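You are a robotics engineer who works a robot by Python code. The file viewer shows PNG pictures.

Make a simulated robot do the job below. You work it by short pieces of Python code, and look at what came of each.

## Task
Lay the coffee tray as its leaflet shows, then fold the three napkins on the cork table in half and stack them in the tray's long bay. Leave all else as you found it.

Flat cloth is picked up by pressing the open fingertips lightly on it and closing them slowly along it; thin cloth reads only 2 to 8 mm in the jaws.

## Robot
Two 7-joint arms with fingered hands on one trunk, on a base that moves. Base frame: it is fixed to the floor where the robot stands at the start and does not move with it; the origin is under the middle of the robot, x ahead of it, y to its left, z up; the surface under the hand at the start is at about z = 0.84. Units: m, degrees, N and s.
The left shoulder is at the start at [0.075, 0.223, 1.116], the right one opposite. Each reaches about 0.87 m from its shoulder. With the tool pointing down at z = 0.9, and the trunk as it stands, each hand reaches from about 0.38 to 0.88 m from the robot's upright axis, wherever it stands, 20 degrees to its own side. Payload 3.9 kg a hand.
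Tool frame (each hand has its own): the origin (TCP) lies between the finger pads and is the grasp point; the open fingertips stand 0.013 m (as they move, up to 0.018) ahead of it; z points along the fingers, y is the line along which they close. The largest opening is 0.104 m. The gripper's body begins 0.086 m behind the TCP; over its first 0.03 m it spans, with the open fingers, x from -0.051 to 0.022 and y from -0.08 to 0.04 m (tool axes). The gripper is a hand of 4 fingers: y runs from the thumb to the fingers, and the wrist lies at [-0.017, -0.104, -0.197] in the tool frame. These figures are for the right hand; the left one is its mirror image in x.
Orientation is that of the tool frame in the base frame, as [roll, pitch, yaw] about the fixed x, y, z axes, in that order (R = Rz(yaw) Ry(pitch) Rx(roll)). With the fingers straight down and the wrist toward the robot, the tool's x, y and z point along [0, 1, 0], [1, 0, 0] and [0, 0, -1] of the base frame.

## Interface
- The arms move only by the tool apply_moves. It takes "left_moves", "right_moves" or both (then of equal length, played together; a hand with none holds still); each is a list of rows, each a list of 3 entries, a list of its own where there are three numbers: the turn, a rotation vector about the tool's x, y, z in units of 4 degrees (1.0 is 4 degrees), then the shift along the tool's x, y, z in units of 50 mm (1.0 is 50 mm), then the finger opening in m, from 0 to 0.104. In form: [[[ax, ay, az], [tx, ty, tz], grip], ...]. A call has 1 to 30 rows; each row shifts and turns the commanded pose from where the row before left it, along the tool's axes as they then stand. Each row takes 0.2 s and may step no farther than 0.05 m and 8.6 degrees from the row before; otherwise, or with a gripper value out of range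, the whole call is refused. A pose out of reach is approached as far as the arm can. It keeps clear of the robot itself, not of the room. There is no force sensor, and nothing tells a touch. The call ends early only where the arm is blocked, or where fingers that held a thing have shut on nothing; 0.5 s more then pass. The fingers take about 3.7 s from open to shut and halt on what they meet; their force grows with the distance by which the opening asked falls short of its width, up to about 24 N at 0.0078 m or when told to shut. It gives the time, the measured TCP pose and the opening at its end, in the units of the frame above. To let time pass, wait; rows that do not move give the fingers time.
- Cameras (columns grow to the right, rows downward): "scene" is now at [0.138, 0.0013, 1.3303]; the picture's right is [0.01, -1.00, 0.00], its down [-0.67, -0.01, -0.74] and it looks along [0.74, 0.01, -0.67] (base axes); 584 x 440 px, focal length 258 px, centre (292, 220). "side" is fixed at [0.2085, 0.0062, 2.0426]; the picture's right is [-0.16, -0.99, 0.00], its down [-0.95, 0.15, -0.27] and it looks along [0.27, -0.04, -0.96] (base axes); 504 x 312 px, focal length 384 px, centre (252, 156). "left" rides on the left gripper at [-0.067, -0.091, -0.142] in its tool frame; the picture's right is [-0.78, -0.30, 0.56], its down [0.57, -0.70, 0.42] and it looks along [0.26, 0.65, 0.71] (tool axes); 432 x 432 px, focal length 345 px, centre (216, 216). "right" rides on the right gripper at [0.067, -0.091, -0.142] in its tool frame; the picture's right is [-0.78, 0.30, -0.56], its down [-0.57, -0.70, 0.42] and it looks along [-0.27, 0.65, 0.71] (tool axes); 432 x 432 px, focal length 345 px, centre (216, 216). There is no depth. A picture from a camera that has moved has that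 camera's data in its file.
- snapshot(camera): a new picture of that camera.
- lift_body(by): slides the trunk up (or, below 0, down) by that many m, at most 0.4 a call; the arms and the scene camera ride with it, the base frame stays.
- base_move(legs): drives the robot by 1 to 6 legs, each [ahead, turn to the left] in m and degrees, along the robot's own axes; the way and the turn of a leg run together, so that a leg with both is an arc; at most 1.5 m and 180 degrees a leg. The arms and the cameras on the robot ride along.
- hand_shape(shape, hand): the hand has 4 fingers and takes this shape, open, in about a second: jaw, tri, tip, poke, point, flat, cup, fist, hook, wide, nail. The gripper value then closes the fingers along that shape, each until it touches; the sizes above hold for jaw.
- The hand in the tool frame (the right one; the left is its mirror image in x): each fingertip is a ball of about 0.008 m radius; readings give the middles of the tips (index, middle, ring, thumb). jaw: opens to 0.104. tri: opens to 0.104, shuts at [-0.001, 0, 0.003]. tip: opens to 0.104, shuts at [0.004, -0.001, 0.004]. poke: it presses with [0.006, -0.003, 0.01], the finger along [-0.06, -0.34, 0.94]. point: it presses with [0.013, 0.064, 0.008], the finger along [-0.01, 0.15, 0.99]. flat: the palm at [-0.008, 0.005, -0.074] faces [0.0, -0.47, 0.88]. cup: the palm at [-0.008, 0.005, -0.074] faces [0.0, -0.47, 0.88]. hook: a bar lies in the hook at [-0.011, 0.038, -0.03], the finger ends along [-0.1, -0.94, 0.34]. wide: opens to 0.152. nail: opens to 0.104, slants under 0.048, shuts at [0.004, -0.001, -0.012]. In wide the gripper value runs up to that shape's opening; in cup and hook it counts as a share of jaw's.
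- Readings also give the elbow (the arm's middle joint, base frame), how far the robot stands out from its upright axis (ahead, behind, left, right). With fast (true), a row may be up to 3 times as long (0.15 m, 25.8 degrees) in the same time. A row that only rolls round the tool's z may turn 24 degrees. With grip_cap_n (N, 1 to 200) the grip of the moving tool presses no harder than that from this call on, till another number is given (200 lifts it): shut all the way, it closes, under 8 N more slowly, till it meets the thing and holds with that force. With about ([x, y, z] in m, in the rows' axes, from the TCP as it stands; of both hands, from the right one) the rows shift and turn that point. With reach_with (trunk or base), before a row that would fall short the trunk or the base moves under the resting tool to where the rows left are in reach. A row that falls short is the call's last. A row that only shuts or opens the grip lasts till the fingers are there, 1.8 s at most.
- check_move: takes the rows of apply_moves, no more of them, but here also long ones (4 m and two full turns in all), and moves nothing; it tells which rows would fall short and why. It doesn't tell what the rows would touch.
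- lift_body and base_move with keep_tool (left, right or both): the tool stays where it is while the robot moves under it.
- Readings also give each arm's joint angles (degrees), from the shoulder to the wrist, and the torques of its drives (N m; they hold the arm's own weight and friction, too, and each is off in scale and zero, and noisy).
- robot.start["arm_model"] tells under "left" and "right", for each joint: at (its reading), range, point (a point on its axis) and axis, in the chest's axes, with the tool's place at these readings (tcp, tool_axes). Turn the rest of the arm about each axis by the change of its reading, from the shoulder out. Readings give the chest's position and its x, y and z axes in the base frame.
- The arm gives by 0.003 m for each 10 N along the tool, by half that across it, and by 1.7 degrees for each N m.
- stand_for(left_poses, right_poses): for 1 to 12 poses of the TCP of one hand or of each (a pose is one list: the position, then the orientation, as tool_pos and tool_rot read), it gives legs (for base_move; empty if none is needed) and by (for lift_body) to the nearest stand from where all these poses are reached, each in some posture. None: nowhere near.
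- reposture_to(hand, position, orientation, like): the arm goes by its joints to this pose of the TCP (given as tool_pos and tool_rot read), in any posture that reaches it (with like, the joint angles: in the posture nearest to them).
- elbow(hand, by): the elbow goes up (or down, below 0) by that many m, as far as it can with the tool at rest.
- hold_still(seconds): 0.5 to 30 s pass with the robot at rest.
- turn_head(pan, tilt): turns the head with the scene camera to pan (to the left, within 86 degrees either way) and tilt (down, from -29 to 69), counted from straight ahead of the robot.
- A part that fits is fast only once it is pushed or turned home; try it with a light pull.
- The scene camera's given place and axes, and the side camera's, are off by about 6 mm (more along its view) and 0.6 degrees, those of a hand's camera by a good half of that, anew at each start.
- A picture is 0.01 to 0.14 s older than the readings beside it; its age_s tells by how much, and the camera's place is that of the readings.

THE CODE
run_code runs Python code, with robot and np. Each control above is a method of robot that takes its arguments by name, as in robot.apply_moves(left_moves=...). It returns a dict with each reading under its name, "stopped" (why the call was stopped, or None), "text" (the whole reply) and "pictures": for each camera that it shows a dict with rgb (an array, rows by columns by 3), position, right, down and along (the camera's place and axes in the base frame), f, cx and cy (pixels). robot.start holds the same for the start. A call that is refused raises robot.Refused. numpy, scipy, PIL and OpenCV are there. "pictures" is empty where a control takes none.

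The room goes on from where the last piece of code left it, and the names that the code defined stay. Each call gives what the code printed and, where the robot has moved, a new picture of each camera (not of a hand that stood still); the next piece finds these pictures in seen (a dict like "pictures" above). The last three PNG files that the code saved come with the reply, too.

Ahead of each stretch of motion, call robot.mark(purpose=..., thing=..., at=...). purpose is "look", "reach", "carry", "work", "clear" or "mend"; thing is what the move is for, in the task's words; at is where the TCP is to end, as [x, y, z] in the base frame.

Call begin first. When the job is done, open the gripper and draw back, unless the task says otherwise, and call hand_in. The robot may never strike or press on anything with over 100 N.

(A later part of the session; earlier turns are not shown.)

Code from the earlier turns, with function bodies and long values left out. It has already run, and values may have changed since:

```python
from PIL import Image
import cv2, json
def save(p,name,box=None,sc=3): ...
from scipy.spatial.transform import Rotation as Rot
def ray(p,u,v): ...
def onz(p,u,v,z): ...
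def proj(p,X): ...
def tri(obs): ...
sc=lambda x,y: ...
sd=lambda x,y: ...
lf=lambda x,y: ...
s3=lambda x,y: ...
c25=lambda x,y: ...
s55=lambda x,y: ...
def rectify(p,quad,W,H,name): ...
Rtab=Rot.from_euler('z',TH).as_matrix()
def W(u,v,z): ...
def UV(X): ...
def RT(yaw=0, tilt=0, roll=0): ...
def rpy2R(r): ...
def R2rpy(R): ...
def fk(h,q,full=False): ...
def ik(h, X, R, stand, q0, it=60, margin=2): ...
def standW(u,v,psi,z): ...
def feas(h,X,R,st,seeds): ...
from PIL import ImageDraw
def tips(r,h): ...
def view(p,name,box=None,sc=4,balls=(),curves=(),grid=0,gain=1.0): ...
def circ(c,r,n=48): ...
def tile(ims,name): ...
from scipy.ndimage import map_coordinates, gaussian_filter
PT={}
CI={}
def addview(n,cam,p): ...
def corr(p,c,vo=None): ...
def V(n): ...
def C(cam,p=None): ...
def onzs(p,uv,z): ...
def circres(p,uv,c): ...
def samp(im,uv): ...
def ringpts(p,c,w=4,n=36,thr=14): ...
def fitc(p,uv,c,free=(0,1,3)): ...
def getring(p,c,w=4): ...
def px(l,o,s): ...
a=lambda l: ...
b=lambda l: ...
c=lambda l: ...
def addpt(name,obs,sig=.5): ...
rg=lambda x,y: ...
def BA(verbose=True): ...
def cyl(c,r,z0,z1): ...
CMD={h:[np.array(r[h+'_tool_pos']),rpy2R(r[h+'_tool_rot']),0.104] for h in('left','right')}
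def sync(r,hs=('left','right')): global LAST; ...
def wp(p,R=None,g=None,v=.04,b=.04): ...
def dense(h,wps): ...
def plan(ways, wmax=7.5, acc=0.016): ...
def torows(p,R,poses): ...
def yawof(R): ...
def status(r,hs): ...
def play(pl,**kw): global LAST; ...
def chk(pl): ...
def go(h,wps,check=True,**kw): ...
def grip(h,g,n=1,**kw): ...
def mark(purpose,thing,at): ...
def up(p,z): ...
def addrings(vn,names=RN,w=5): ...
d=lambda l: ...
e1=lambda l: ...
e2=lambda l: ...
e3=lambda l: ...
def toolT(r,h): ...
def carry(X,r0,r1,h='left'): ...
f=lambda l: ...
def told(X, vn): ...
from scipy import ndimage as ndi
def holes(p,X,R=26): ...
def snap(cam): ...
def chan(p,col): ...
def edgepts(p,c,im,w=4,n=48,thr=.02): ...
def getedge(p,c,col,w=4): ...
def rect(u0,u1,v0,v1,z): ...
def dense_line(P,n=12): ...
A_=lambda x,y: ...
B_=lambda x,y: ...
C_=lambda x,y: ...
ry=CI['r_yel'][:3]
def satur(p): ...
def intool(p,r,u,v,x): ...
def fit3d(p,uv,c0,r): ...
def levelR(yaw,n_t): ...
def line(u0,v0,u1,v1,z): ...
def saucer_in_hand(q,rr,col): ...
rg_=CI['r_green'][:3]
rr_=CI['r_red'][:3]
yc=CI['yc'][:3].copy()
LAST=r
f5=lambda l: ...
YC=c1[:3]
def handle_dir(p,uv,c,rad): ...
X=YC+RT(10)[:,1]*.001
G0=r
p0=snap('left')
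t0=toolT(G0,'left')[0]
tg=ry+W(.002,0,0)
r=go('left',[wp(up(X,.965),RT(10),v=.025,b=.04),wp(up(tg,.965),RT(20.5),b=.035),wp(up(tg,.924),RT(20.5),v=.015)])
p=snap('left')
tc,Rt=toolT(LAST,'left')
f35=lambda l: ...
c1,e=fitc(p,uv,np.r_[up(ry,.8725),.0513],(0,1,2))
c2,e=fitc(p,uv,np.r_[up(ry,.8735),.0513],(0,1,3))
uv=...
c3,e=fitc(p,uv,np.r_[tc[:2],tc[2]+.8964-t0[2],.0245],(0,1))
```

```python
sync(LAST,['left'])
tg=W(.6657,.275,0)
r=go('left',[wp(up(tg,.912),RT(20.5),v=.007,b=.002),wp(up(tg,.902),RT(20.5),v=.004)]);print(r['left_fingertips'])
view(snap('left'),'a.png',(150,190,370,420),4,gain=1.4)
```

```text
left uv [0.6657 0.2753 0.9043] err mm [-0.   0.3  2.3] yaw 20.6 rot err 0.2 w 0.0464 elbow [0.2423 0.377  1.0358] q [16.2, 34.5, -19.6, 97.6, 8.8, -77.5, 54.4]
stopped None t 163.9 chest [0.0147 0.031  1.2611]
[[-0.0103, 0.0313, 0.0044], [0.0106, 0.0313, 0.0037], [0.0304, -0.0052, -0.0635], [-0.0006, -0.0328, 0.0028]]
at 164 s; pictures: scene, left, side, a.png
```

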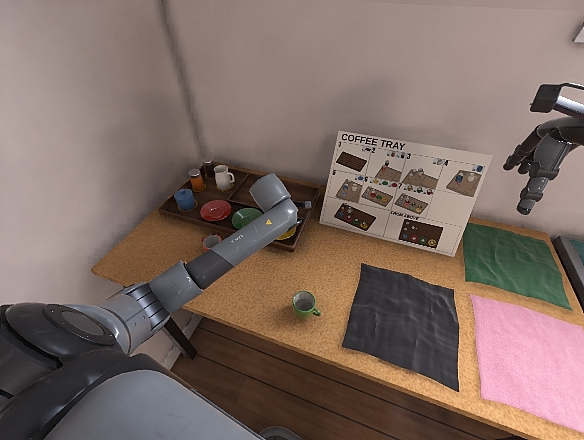

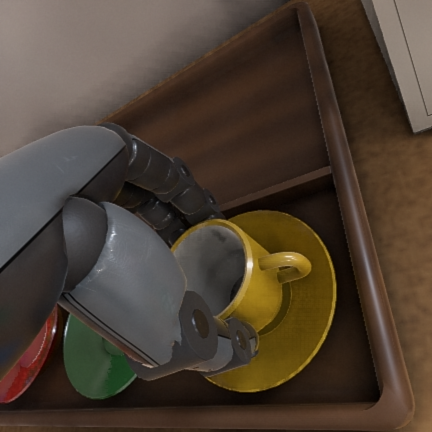

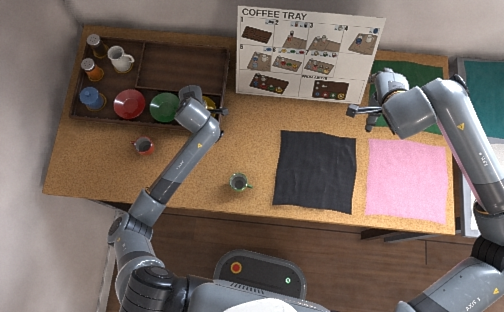

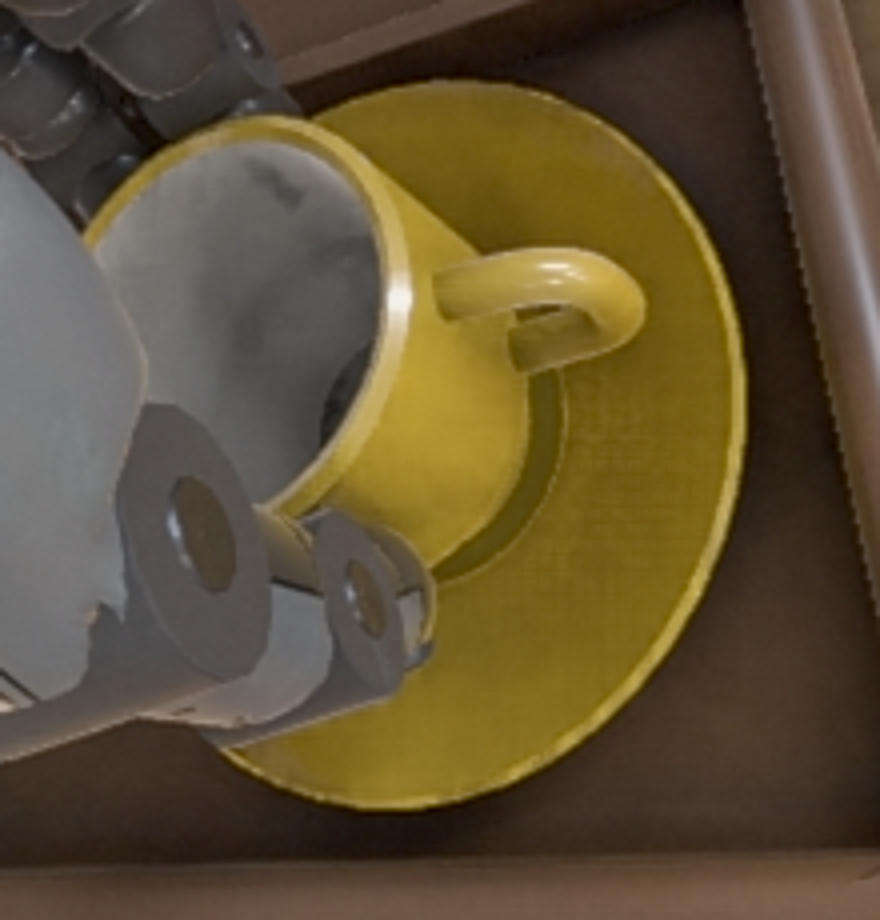

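```python
here=CMD['left'][0].copy();gc=PT['grcup_top'].copy();print(UV(gc))
mark('clear','yellow cup',up(here,.95))
r=grip('left',.072,grip_cap_n=9)
mark('reach','green cup',up(gc,.886))
r=go('left',[wp(up(here,.955),RT(20.5),v=.025,b=.025),wp(up(gc,.955),RT(5),.074,b=.02),wp(up(gc,.925),RT(5),.074,v=.015)])
p=snap('left')
view(p,'a.png',(160,190,400,432),5,[(t_,.008) for t_ in tips(LAST,'left')],[circ(up(gc,.8964),.0245)],gain=1.3,grid=20)
```

```text
[0.4356 0.1235 0.9007]
left uv [0.6658 0.2754 0.9023] err mm [0.1 0.4 0.3] yaw 20.6 rot err 0.2 w 0.0733 elbow [0.2423 0.377  1.0358] q [16.1, 34.4, -19.6, 97.5, 8.7, -77.3, 54.4]
stopped None t 165.4 chest [0.0148 0.0311 1.261 ]
left uv [0.4364 0.1223 0.9259] err mm [ 0.8 -1.2  0.9] yaw 5.5 rot err 0.6 w 0.0752 elbow [0.1334 0.3895 1.0101] q [-4.0, 34.6, -43.3, 137.6, -11.3, -92.9, 62.7]
stopped None t 168.5 chest [0.0147 0.031  1.2607]
at 168 s; pictures: scene, left, side, a.png
```

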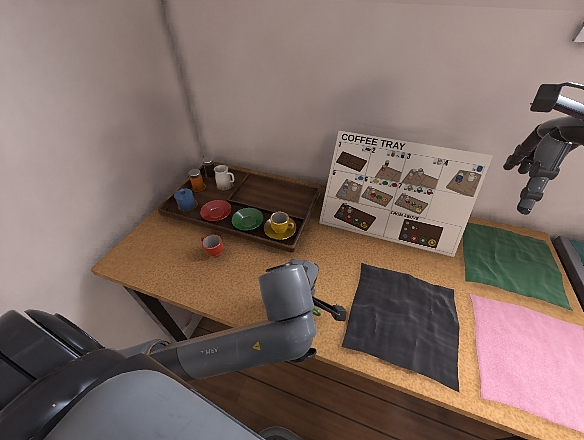

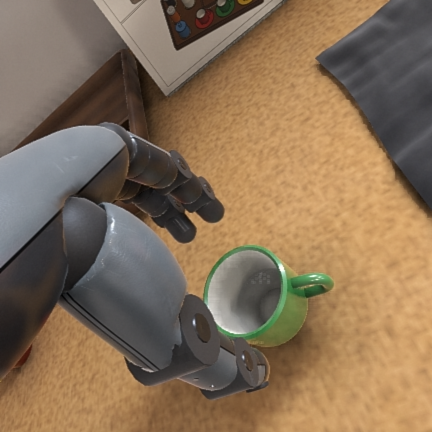

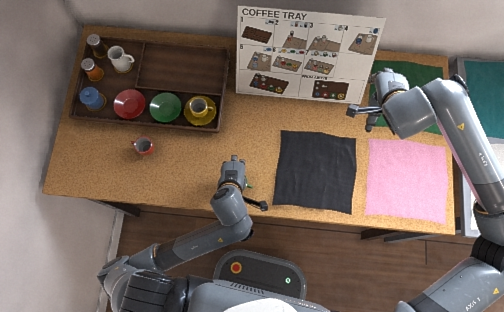

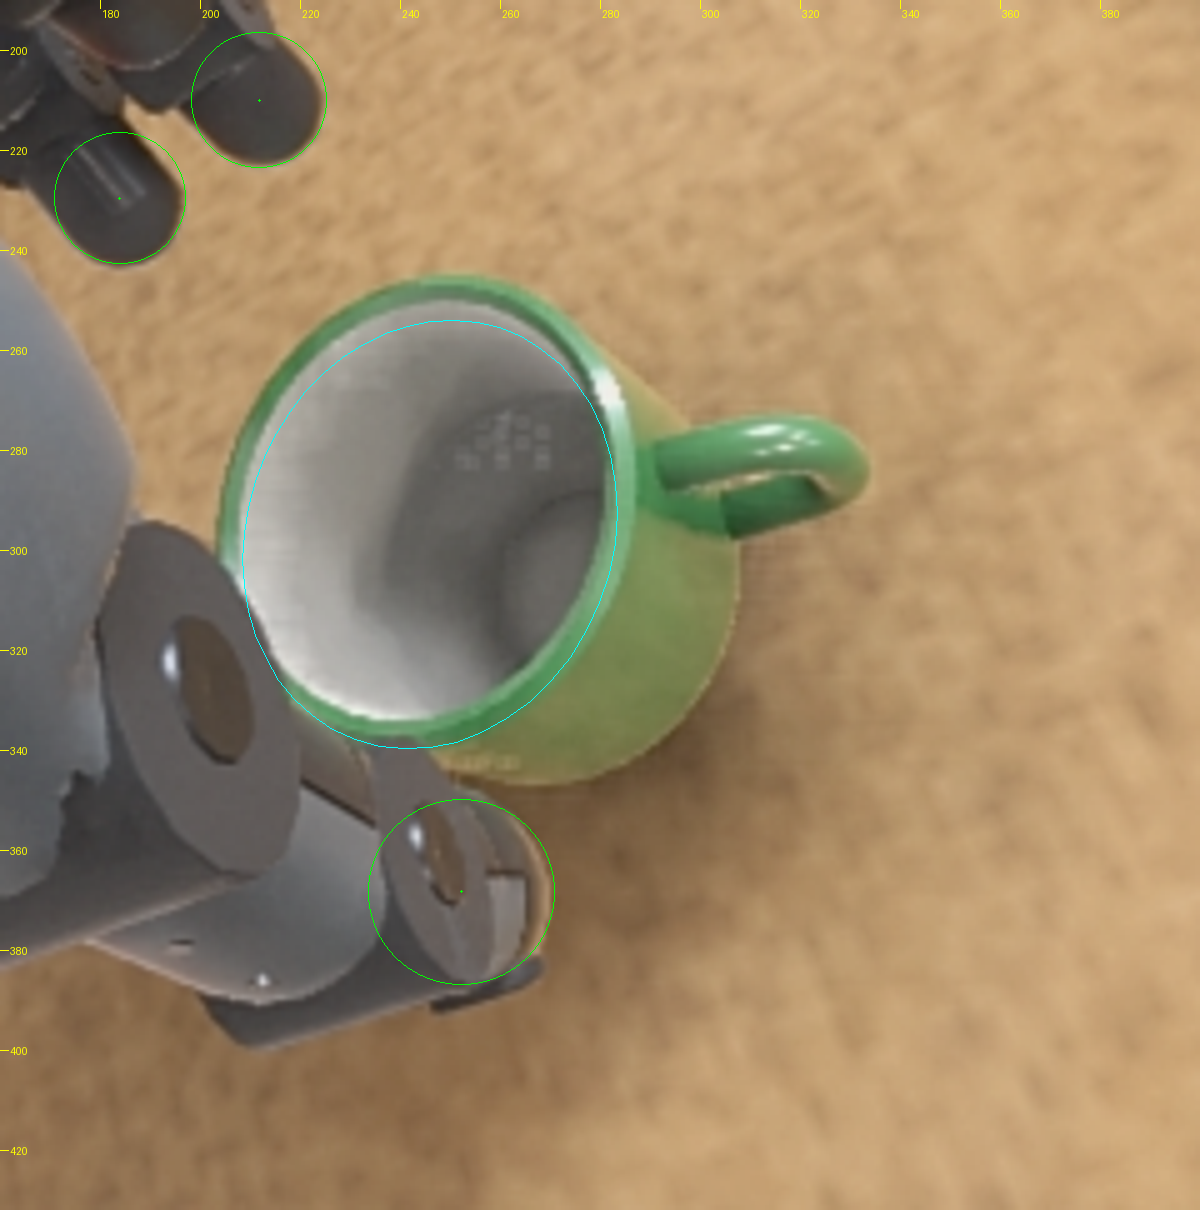

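```python
sync(LAST,['left'])
uv=f5([(238,560),(252,460),(305,365),(380,312),(450,299),(525,322),(582,390),(604,480),(590,580),(545,655),(475,706),(400,720),(330,705),(290,675)])
c1,e=fitc(p,uv,np.r_[up(gc,.8964),.0245]);print(UV(c1[:3]),c1[3],e);GC=c1[:3]
hd=[handle_dir(p,f5([662,465])[0],GC,.028)[0],handle_dir(p,f5([845,470])[0],GC,.044)[0],handle_dir(p,f5([728,515])[0],GC,.027)[0]];print(hd)
yw=5+(-90-np.mean(hd));X=GC+RT(5)[:,1]*.0005
r=go('left',[wp(up(X,.91),RT(5),.074,v=.012,b=.003),wp(up(X,.886),RT(5),.074,v=.012)])
r=grip('left',0.0,1,grip_cap_n=9);G0=r;print(r['left_fingertips'])
p0=snap('left');t0=toolT(G0,'left')[0]
mark('carry','green cup',up(rg_,.904))
tg=rg_+W(0,-.002,0)
r=go('left',[wp(up(X,.972),RT(5),v=.025,b=.04),wp(up(tg,.975),RT(yw),b=.03),wp(up(tg,.924),RT(yw),v=.015)]);print(r['left_fingertips'])
p=snap('left');tc,Rt=toolT(LAST,'left')
tile([view(p0,None,(150,190,370,420),3.5,curves=[circ(up(t0,.8964),.0245)],gain=1.3),view(p,None,(150,190,370,420),3.5,curves=[circ(tc+[0,0,.8964-t0[2]],.0245),circ(up(tg,.8735),.0513),circ(up(tg,.863),.0235)],gain=1.4)],'a.png')
```

```text
[0.4386 0.1235 0.8964] 0.024489163027359317 0.3783945256984858
[np.float64(-103.76415002903997), np.float64(-104.03449332785647), np.float64(-103.29558541677117)]
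left uv [0.4393 0.1239 0.8858] err mm [ 0.2  0.4 -0.2] yaw 5.0 rot err 0.3 w 0.0752 elbow [0.1184 0.3948 1.013 ] q [-6.8, 35.6, -44.4, 132.4, -13.8, -84.6, 64.7]
stopped None t 169.6 chest [0.0148 0.0311 1.2607]
left uv [0.4393 0.1237 0.8859] err mm [ 0.1  0.1 -0.1] yaw 5.0 rot err 0.3 w 0.047 elbow [0.1184 0.3948 1.013 ] q [-6.8, 35.6, -44.4, 132.4, -13.8, -84.5, 64.7]
stopped None t 171.9 chest [0.0149 0.031  1.2607]
[[-0.0085, 0.0306, 0.0037], [0.0108, 0.0298, 0.0041], [0.0296, -0.0065, -0.057], [0.0014, -0.0351, 0.0034]]
left uv [0.6684 0.3907 0.9241] err mm [ 0.7 -0.8  0.1] yaw 18.7 rot err 0.1 w 0.0466 elbow [0.2233 0.4165 1.054 ] q [11.6, 41.8, -6.9, 96.0, 20.1, -71.8, 40.5]
stopped None t 176.0 chest [0.0151 0.0312 1.2609]
[[-0.0092, 0.0289, 0.0039], [0.0113, 0.0294, 0.0043], [0.03, -0.0053, -0.0643], [0.0014, -0.0351, 0.0034]]
at 176 s; pictures: scene, left, side, a.png
```

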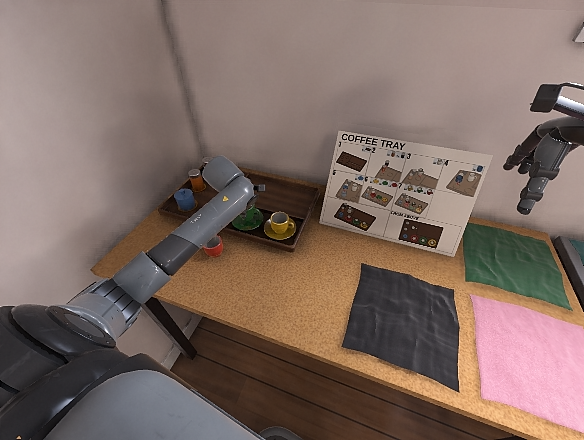

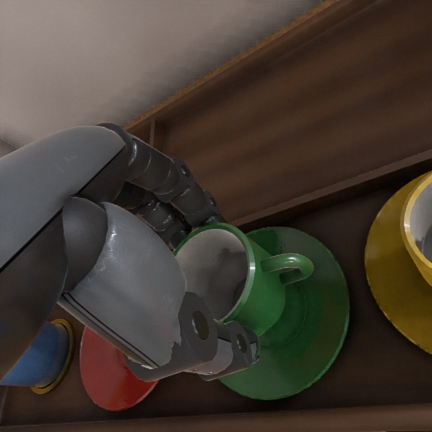

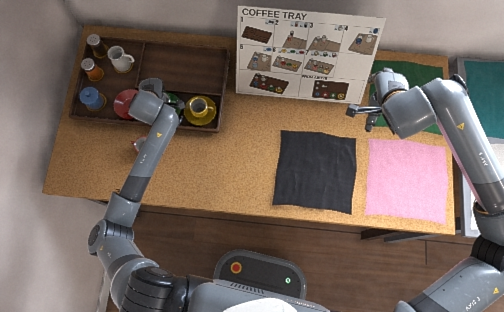

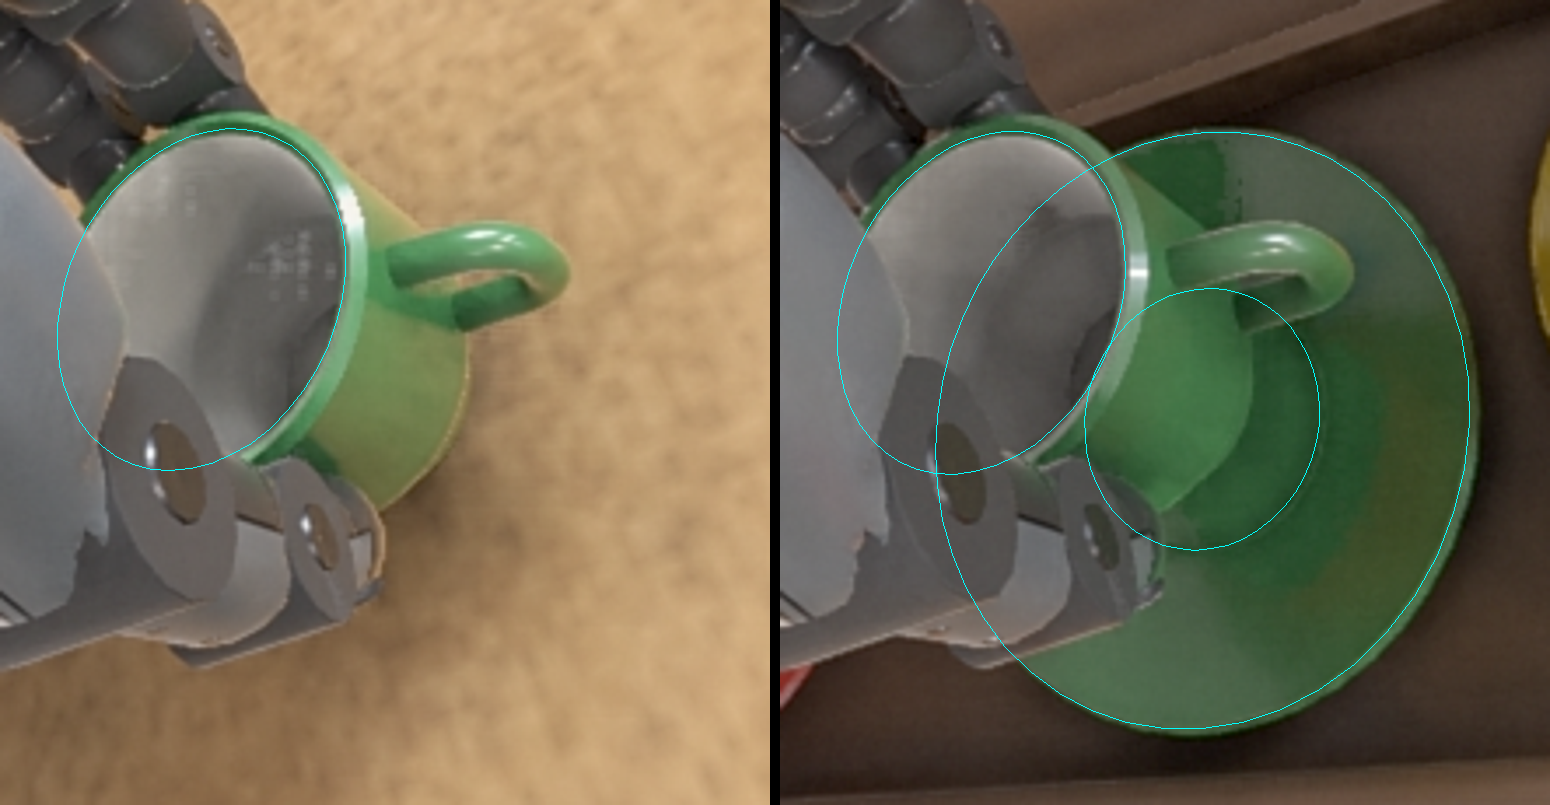

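```python
sync(LAST,['left'])
tg=W(.6675,.3907,0)
r=go('left',[wp(up(tg,.912),RT(yw),v=.007,b=.002),wp(up(tg,.9032),RT(yw),v=.004)]);print(r['left_fingertips'])
view(snap('left'),'a.png',(150,190,370,420),4,gain=1.4)
here=CMD['left'][0].copy();rc=CI['rc'][:3].copy();print(UV(rc))
print([handle_dir(V('left8'),px([1130,200],(160,150),5)[0],rc,.044)[0],handle_dir(V('left5'),np.array([700,520])/3,rc,.044)[0],handle_dir(V('left1'),d([780,385])[0],rc,.044)[0]])
mark('clear','green cup',up(here,.95))
r=grip('left',.072)
for yp,yq in((-140,50),(-150,40)):
    pl=plan({'left':[wp(up(here,.96),RT(yw),v=.025,b=.02),wp(up((here+rc)/2,.965),RT((yw+yp)/2),.074,b=.02),wp(up(rc,.955),RT(yp),.074,b=.02),wp(up(rc,.886),RT(yp),.074,v=.015),
       wp(up(rc,.975),RT(yp)),wp(up((rr_+rc)/2,.98),RT((yp+yq)/2)),wp(up(rr_,.975),RT(yq)),wp(up(rr_,.904),RT(yq))]})
    print(yp,len(pl['left']),chk(pl))
```

```text
left uv [0.6681 0.3907 0.9051] err mm [0.6 0.  1.9] yaw 18.7 rot err 0.1 w 0.0466 elbow [0.2201 0.4135 1.0501] q [11.0, 40.7, -7.8, 93.9, 18.8, -69.1, 40.7]
stopped None t 177.2 chest [0.0145 0.0311 1.2609]
[[-0.0092, 0.0289, 0.0039], [0.0113, 0.0294, 0.0043], [0.03, -0.0053, -0.0643], [0.0014, -0.0351, 0.0034]]
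[0.5265 0.4344 0.8962]
[np.float64(88.87191458076457), np.float64(71.13933167870513), np.float64(68.82381192304476)]
left uv [0.6682 0.3908 0.9032] err mm [0.7 0.1 0. ] yaw 18.7 rot err 0.1 w 0.0729 elbow [0.22   0.4134 1.049 ] q [11.0, 40.7, -7.9, 93.9, 18.8, -69.0, 40.8]
stopped None t 178.4 chest [0.015  0.0311 1.2608]
-140 59 True
-150 61 True
at 178 s; pictures: scene, left, side, a.png
```

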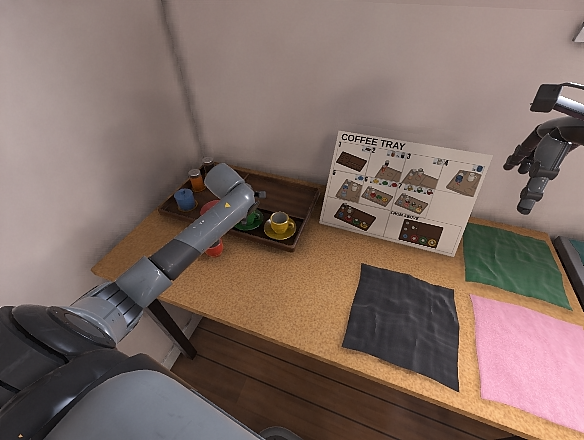

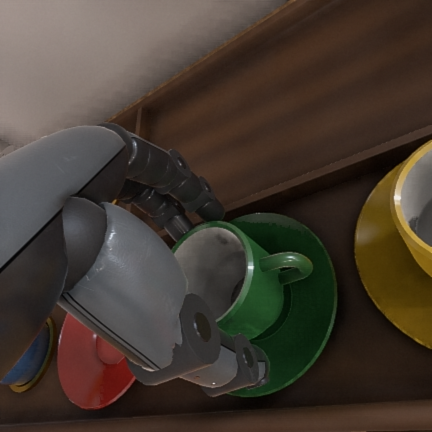

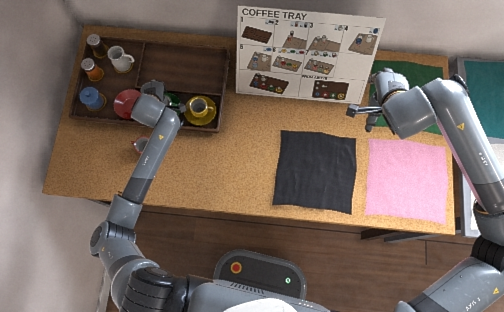

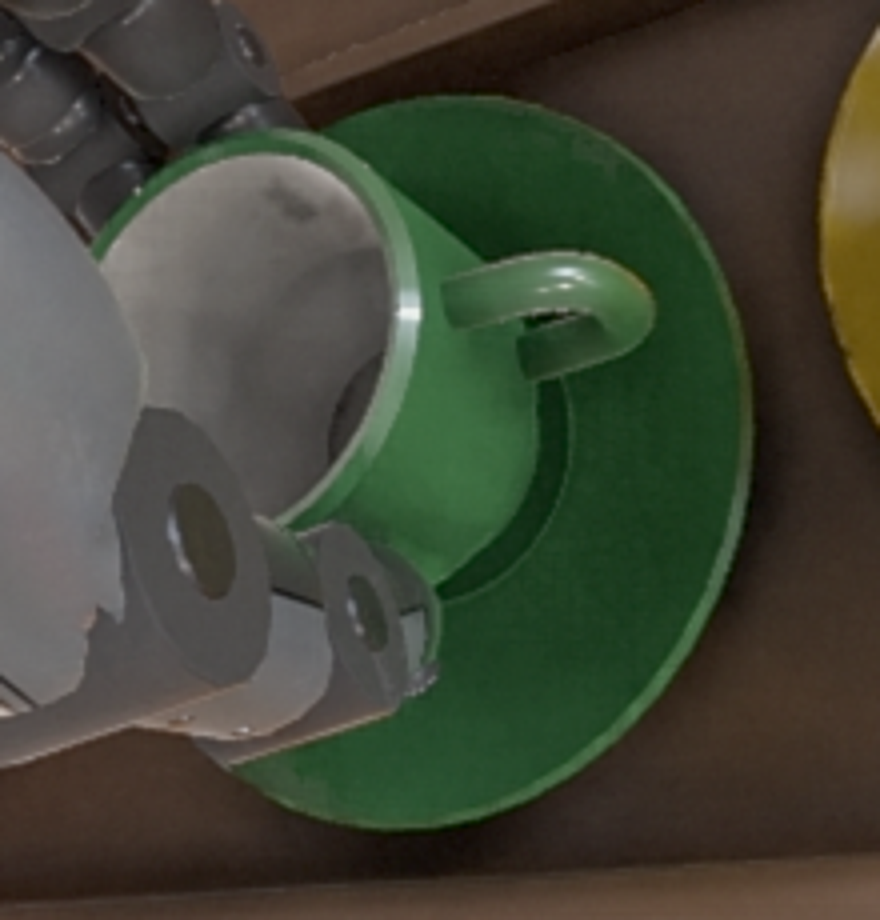

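```python
Xh,e=tri([(V('left8'),*px([1130,200],(160,150),5)[0]),(V('left5'),702/3,520/3),(V('left1'),*d([780,390])[0]),(V('left0'),*b([835,348])[0])]);dv=UV(Xh-rc);print(dv,np.degrees(np.arctan2(dv[1],dv[0])),e)
yp=-150
mark('reach','red cup',up(rc,.886))
r=go('left',[wp(up(here,.96),RT(yw),v=.025,b=.02),wp(up((here+rc)/2,.965),RT((yw+yp)/2),.074,b=.02),wp(up(rc,.955),RT(yp),.074,b=.02),wp(up(rc,.925),RT(yp),.074,v=.015)])
p=snap('left')
view(p,'a.png',(160,190,400,432),5,[(t_,.008) for t_ in tips(LAST,'left')],[circ(up(rc,.8964),.0245)],gain=1.3,grid=20)
```

```text
[ 0.0067  0.042  -0.0124] 80.91861275458004 [[0.3, -0.9], [-0.4, 1.5], [0.2, -1.1], [0.3, 0.2]]
left uv [0.527  0.4351 0.925 ] err mm [0.5 0.7 0. ] yaw -150.0 rot err 0.1 w 0.0748 elbow [0.2841 0.477  1.2081] q [37.4, 72.8, -43.2, 75.8, 107.7, -107.0, -133.1]
stopped None t 184.4 chest [0.015  0.0313 1.2611]
at 184 s; pictures: scene, left, side, a.png
```

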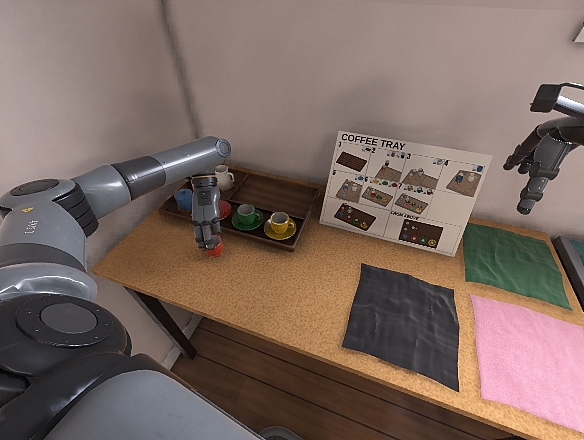

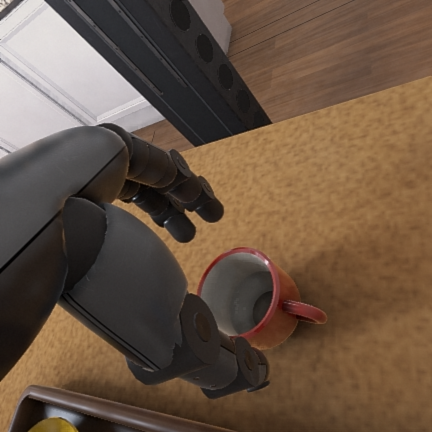

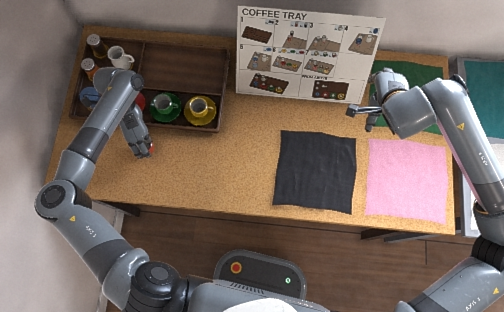

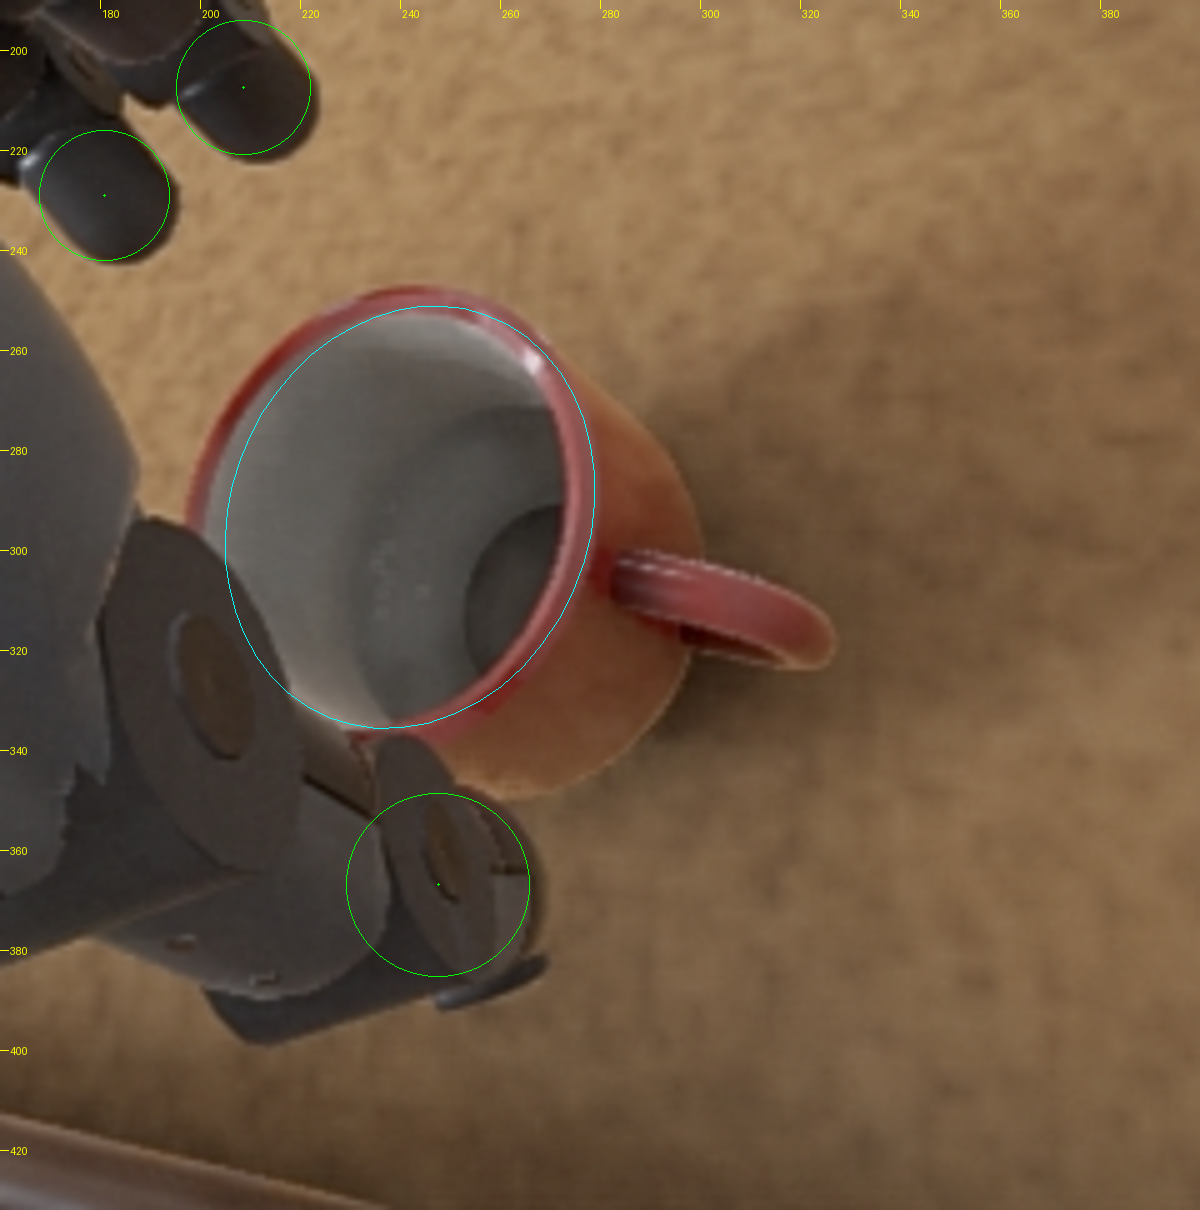

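```python
sync(LAST,['left'])
uv=f5([(205,530),(225,455),(275,375),(345,325),(420,312),(490,335),(545,395),(565,480),(555,575),(515,650),(450,705),(385,725),(330,715)])-[1.5,.5]
c1,e=fitc(p,uv,np.r_[up(rc,.8964),.0245]);print(UV(c1[:3]),c1[3],e);RCc=c1[:3]
yq=yp+(270-81);X=RCc+RT(yp)[:,1]*.0005
r=go('left',[wp(up(X,.912),RT(yp),.074,v=.012,b=.003),wp(up(X,.886),RT(yp),.074,v=.012)])
r=grip('left',0.0,1,grip_cap_n=9);G0=r;print(r['left_fingertips'])
p0=snap('left');t0=toolT(G0,'left')[0]
mark('carry','red cup',up(rr_,.904))
tg=rr_+W(.001,.002,0)
r=go('left',[wp(up(X,.975),RT(yp),v=.025,b=.025),wp(up((X+tg)/2,.98),RT((yp+yq)/2),b=.02),wp(up(tg,.975),RT(yq),b=.02),wp(up(tg,.924),RT(yq),v=.015)]);print(r['left_fingertips'])
p=snap('left');tc,Rt=toolT(LAST,'left')
tile([view(p0,None,(150,190,370,420),3.5,curves=[circ(up(t0,.8964),.0245)],gain=1.3),view(p,None,(150,190,370,420),3.5,curves=[circ(tc+[0,0,.8964-t0[2]],.0245),circ(up(tg,.8735),.0513),circ(up(tg,.863),.0235)],gain=1.4)],'a.png')
```

```text
[0.5265 0.4303 0.8964] 0.02446396513047297 0.6461895600915865
left uv [0.5264 0.4302 0.8859] err mm [ 0.3  0.2 -0.1] yaw -150.4 rot err 0.4 w 0.0748 elbow [0.2893 0.4681 1.189 ] q [36.3, 68.7, -44.7, 72.5, 104.5, -104.3, -135.3]
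stopped None t 185.7 chest [0.0149 0.0312 1.261 ]
left uv [0.5265 0.4301 0.8858] err mm [ 0.4  0.1 -0.2] yaw -150.4 rot err 0.4 w 0.0468 elbow [0.2896 0.4671 1.189 ] q [36.3, 68.7, -44.7, 72.5, 104.4, -104.3, -135.3]
stopped None t 187.6 chest [0.015  0.0311 1.261 ]
[[-0.0091, 0.0296, 0.0038], [0.0115, 0.0299, 0.004], [0.0298, -0.0065, -0.0586], [0.0001, -0.0353, 0.0031]]
left uv [0.6703 0.5117 0.9244] err mm [ 1.1 -0.5  0.4] yaw 38.6 rot err 0.5 w 0.0464 elbow [0.2442 0.5018 1.2231] q [28.6, 81.4, -50.8, 88.7, 43.9, -53.2, 80.2]
stopped None t 195.3 chest [0.0152 0.0313 1.2605]
[[-0.0091, 0.0296, 0.0038], [0.0115, 0.0299, 0.004], [0.0305, -0.0046, -0.0638], [0.0001, -0.0353, 0.0031]]
at 195 s; pictures: scene, left, side, a.png
```

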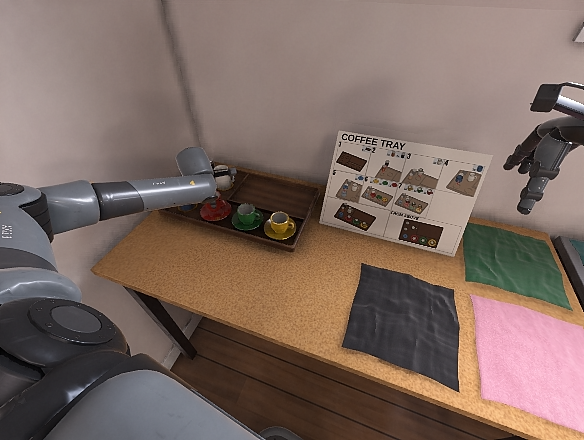

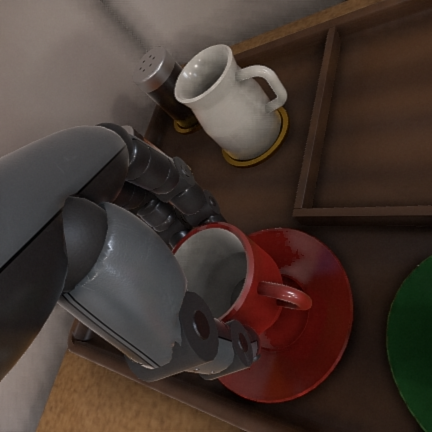

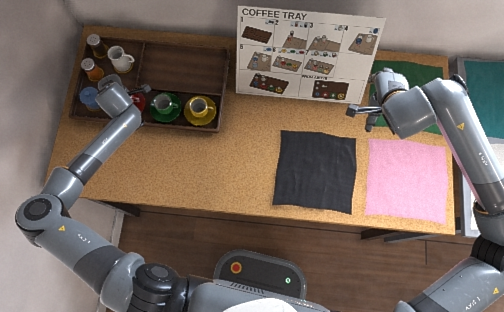

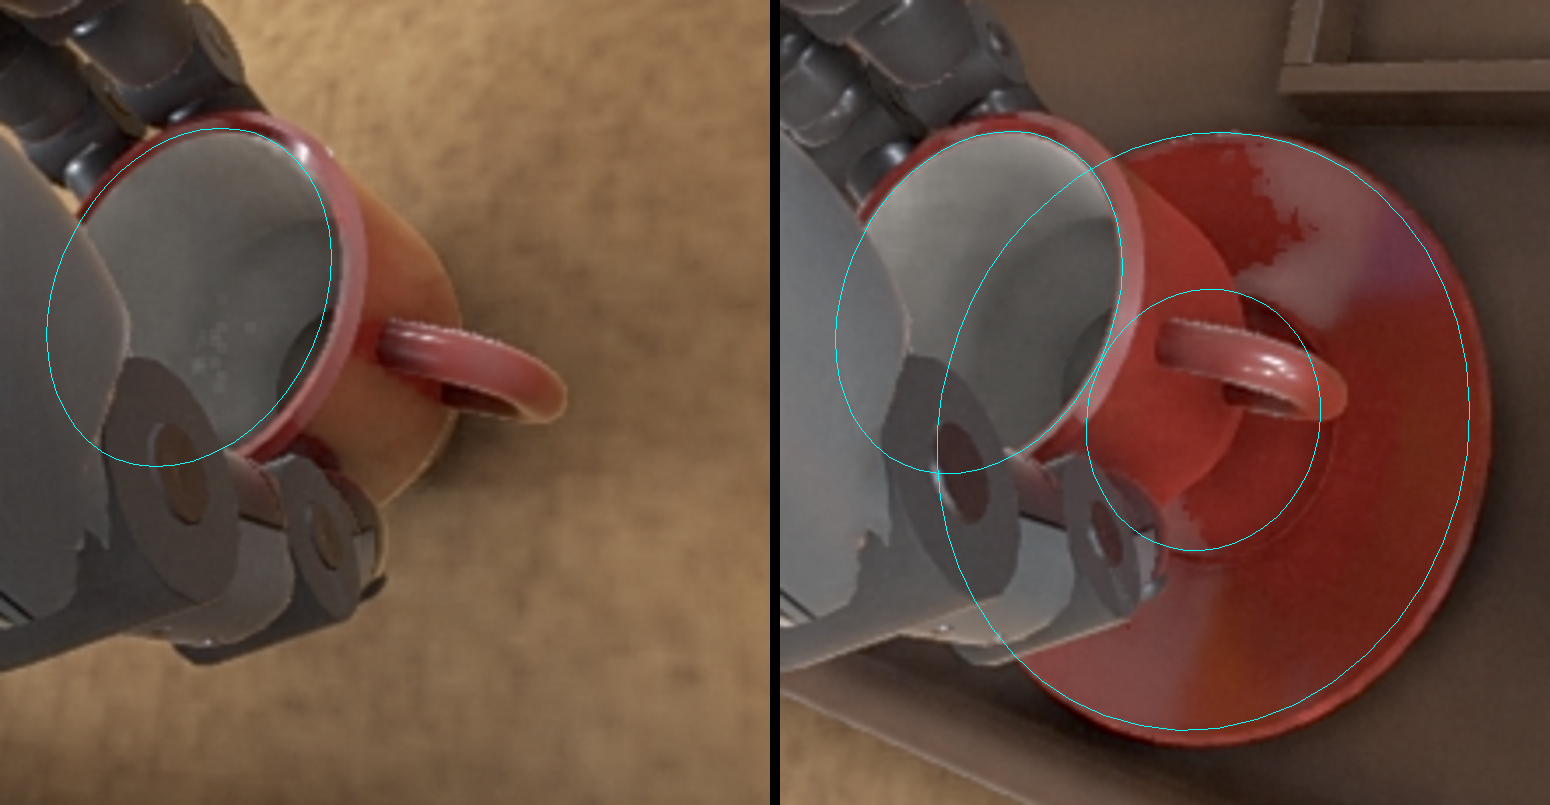

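```python
uv=f35([(1122,155),(1170,138),(1235,130),(1310,147),(1390,195),(1450,270),(1485,360),(1492,450),(1470,545),(1420,635),(1340,708),(1260,740),(1190,747),(1110,730),(1040,690)])
c1,e=fitc(p,uv,np.r_[up(rr_,.8735),.0513],(0,1,2));print('saucer',UV(c1[:3]),e)
c2,e=fitc(p,uv,np.r_[up(rr_,.8735),.0513],(0,1,3));print('saucer',UV(c2[:3]),c2[3],e)
print([(UV(o[0]),UV(o[1]),o[2]) for o in fit3d(p,uv,c1[:3],.0516) if o[1][2]>.9])
sync(LAST,['left'])
tg=(c1[:3]+c2[:3])/2;print(UV(tg-tc))
r=go('left',[wp(up(tg,.913),RT(yq),v=.007,b=.002),wp(up(tg,.904),RT(yq),v=.004)]);print(r['left_fingertips'])
view(snap('left'),'a.png',(150,190,370,420),4,gain=1.4)
```

```text
saucer [0.6678 0.5078 0.8773] 0.5357895437718798
saucer [0.6683 0.51   0.8735] 0.05235163890000714 0.5357895463183815
[(array([0.6679, 0.5091, 0.8754]), array([-0.0099, -0.0421,  0.9991]), np.float64(0.26532965413590665))]
[-0.0022 -0.0027 -0.049 ]
left uv [0.6673 0.5085 0.9044] err mm [-0.7 -0.4  0.4] yaw 39.1 rot err 0.2 w 0.0464 elbow [0.2447 0.4997 1.212 ] q [27.3, 79.6, -51.2, 87.5, 41.7, -52.0, 82.2]
stopped None t 196.5 chest [0.0151 0.0312 1.2605]
[[-0.0091, 0.0296, 0.0038], [0.0115, 0.0299, 0.004], [0.0305, -0.0046, -0.0638], [0.0001, -0.0353, 0.0031]]
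at 197 s; pictures: scene, left, side, a.png
```

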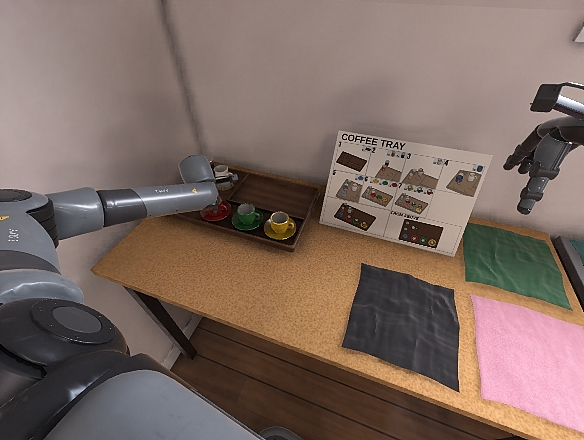

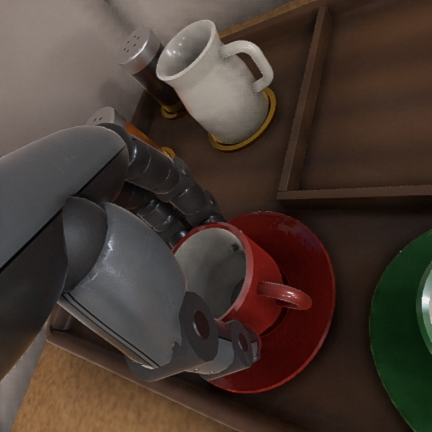

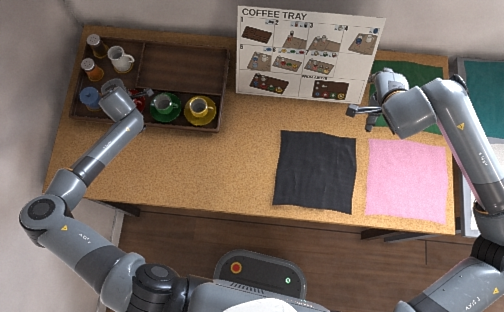

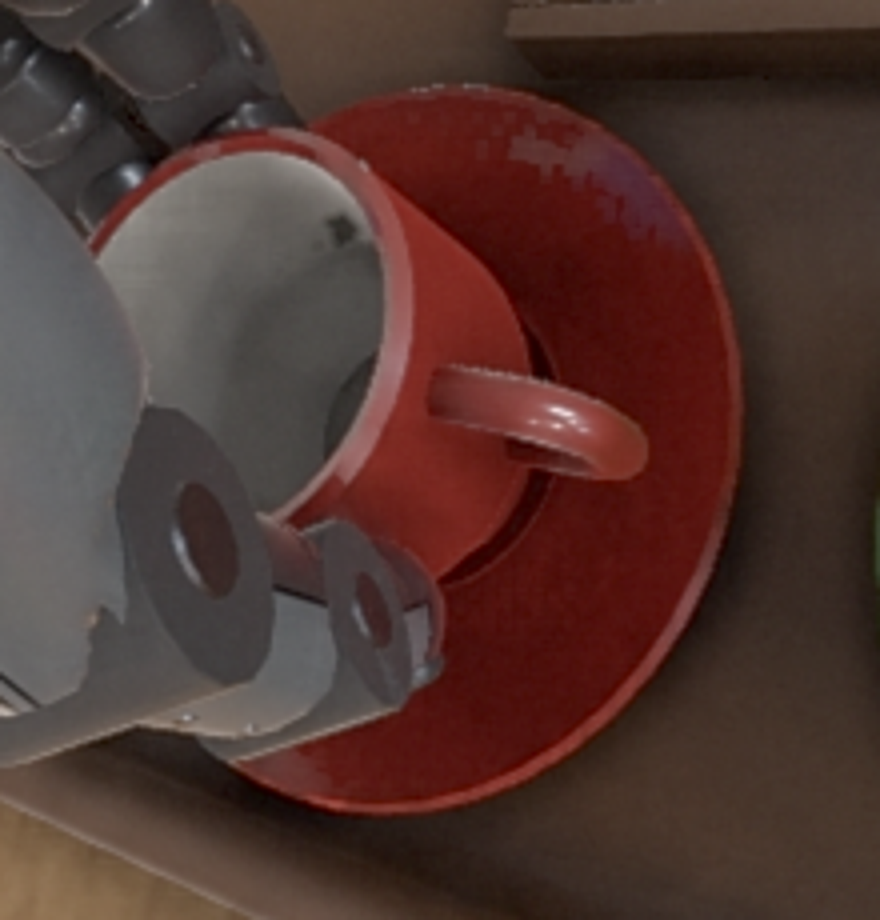

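```python
def refine(p,uv,w=2.5):
    # move rough outline points to the strongest colour edge across the outline
    a=gaussian_filter(p['rgb'].astype(float),(.6,.6,0));c=uv.mean(0);out=[]
    T=np.gradient(uv,axis=0)
    for q,t in zip(uv,T):
        t=t/np.linalg.norm(t);n=np.array([t[1],-t[0]]);s=np.arange(-w,w+.01,.1)
        v=np.stack([sum(samp(a[...,k],q+s[:,None]*n+j*t) for j in(-1,0,1)) for k in range(3)],1)
        gq=np.linalg.norm(np.gradient(v,axis=0),axis=1);gq=ndi.gaussian_filter1d(gq,3);out.append(q+n*s[gq.argmax()])
    return np.array(out)
def arc(p,c,n,r,keep):
    Rn=Rot.align_vectors([n],[[0,0,1]])[0].as_matrix();a=np.linspace(0,2*np.pi,121)[:-1]
    q=proj(p,c+np.c_[r*np.cos(a),r*np.sin(a),0*a]@Rn.T);k=keep(q);i0=np.where(~k)[0][0];q=np.roll(q,-i0,0);k=np.roll(k,-i0);return q[k]
pn=C('left');ims=[]
uvn=px([(320,122),(370,97),(450,85),(540,100),(630,150),(700,230),(738,330),(743,430),(722,540),(670,650),(590,745),(500,798),(400,816),(310,803),(240,768)],(150,190),4)
for q,u0,keep in((p,uv,lambda z:((z[:,0]>250)&(z[:,1]<330))|((z[:,1]>388)&(z[:,0]>226))|(z[:,0]>300)),(pn,uvn,lambda z:((z[:,0]>233)&(z[:,1]<300))|((z[:,1]>384)&(z[:,0]>212))|(z[:,0]>290))):
    o=[x for x in fit3d(q,u0,up(rr_,.874),.0516) if x[1][2]>.9][0];print('hand',UV(o[0]),UV(o[1]),o[2])
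    u1=refine(q,arc(q,o[0],o[1],.0516,keep),1.8);o=[x for x in fit3d(q,u1,up(rr_,.874),.0516) if x[1][2]>.9][0];print(' fine',UV(o[0]),UV(o[1]),o[2],len(u1))
    ims.append(view(q,None,(190,190,370,420),4,[(onzs(q,x,.86)[0],.0002) for x in u1],gain=1.5))
tile(ims,'a.png')
```

```text
hand [0.6679 0.5091 0.8754] [-0.0099 -0.0421  0.9991] 0.2653296541358907
 fine [0.6683 0.509  0.8745] [-0.0003 -0.0034  1.    ] 0.21955251245750923 74
hand [0.6683 0.5086 0.8739] [-0.0188  0.0218  0.9996] 0.4398329506753696
 fine [0.6685 0.5089 0.8744] [-0.0011  0.0105  0.9999] 0.1763855095312606 70
at 197 s; pictures: a.png
```

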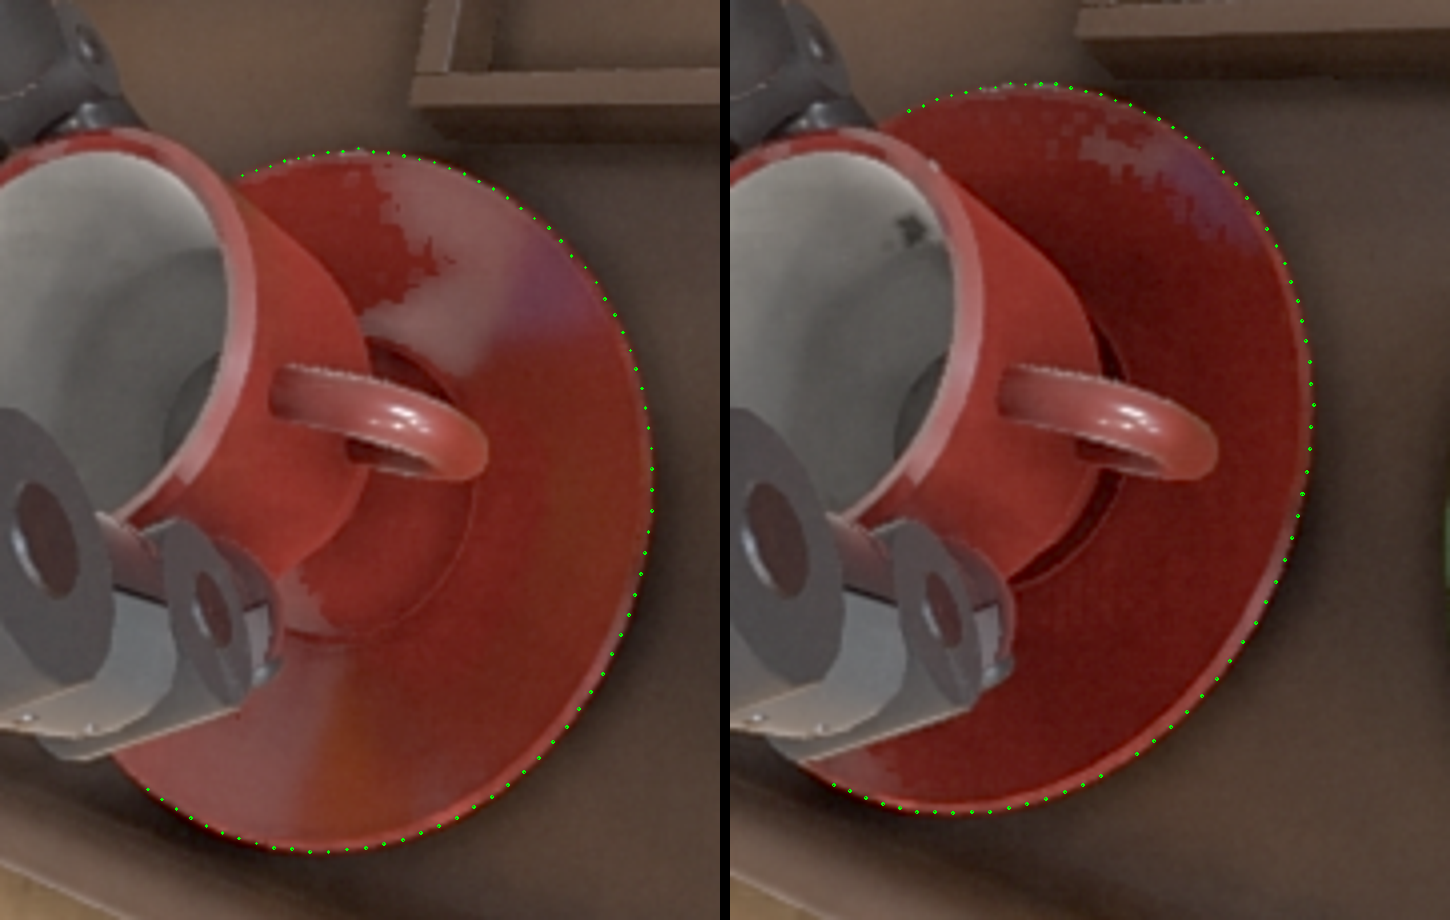

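```python
here=CMD['left'][0].copy()
mark('clear','red cup',up(here,.97))
r=grip('left',.072)
def ortho(p,u0,u1,v0,v1,z=.847,res=.0005,gain=1.3,grid=.05,marks=()):
    us=np.arange(u1,u0,-res);vs=np.arange(v1,v0,-res);VV,UU=np.meshgrid(vs,us)
    X=np.stack([UU,VV,0*UU+z],-1)@Rtab.T;q=proj(p,X.reshape(-1,3)).reshape(len(us),len(vs),2).astype(np.float32)-.5
    q[((X-p['position'])@p['along'])<.01]=-10
    a=cv2.remap(p['rgb'],q[...,0],q[...,1],cv2.INTER_CUBIC);raw=a.copy()
    im=Image.fromarray((255*(a/255.)**(1/gain)).astype(np.uint8));d_=ImageDraw.Draw(im)
    if grid:
        for u in np.arange(np.ceil(u0/grid)*grid,u1,grid):
            d_.text((2,(u1-u)/res-5),'%.2f'%u,fill=(255,255,0))
            for v in np.arange(np.ceil(v0/grid)*grid,v1,grid):
                x,y=(v1-v)/res,(u1-u)/res;d_.line([x-3,y,x+3,y],fill=(0,255,255));d_.line([x,y-3,x,y+3],fill=(0,255,255))
        for v in np.arange(np.ceil(v0/grid)*grid,v1,grid): d_.text(((v1-v)/res-12,2),'%.2f'%v,fill=(255,255,0))
    for u,v in marks:
        x,y=(v1-v)/res,(u1-u)/res;d_.ellipse([x-4,y-4,x+4,y+4],outline=(255,0,0))
    im.raw=raw
    return im
ortho(C('side'),.33,.97,-.58,.06).save('a.png');ortho(V('scene3'),.33,.97,-.58,.06).save('b.png')
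view(p0,'c.png',None,2.5,[],[np.linspace(W(.015+x,.031+y,.3),W(.015+x,.031+y,1.1),20) for x,y in((0,0),(.1,0))],gain=1.5)
```

```text
left uv [0.6675 0.5084 0.9041] err mm [-0.5 -0.5  0.1] yaw 39.1 rot err 0.3 w 0.0727 elbow [0.2447 0.4997 1.212 ] q [27.4, 79.5, -51.2, 87.4, 41.8, -52.0, 82.1]
stopped None t 198.1 chest [0.015  0.0312 1.2605]
at 198 s; pictures: scene, left, side, a.png, b.png, c.png
```

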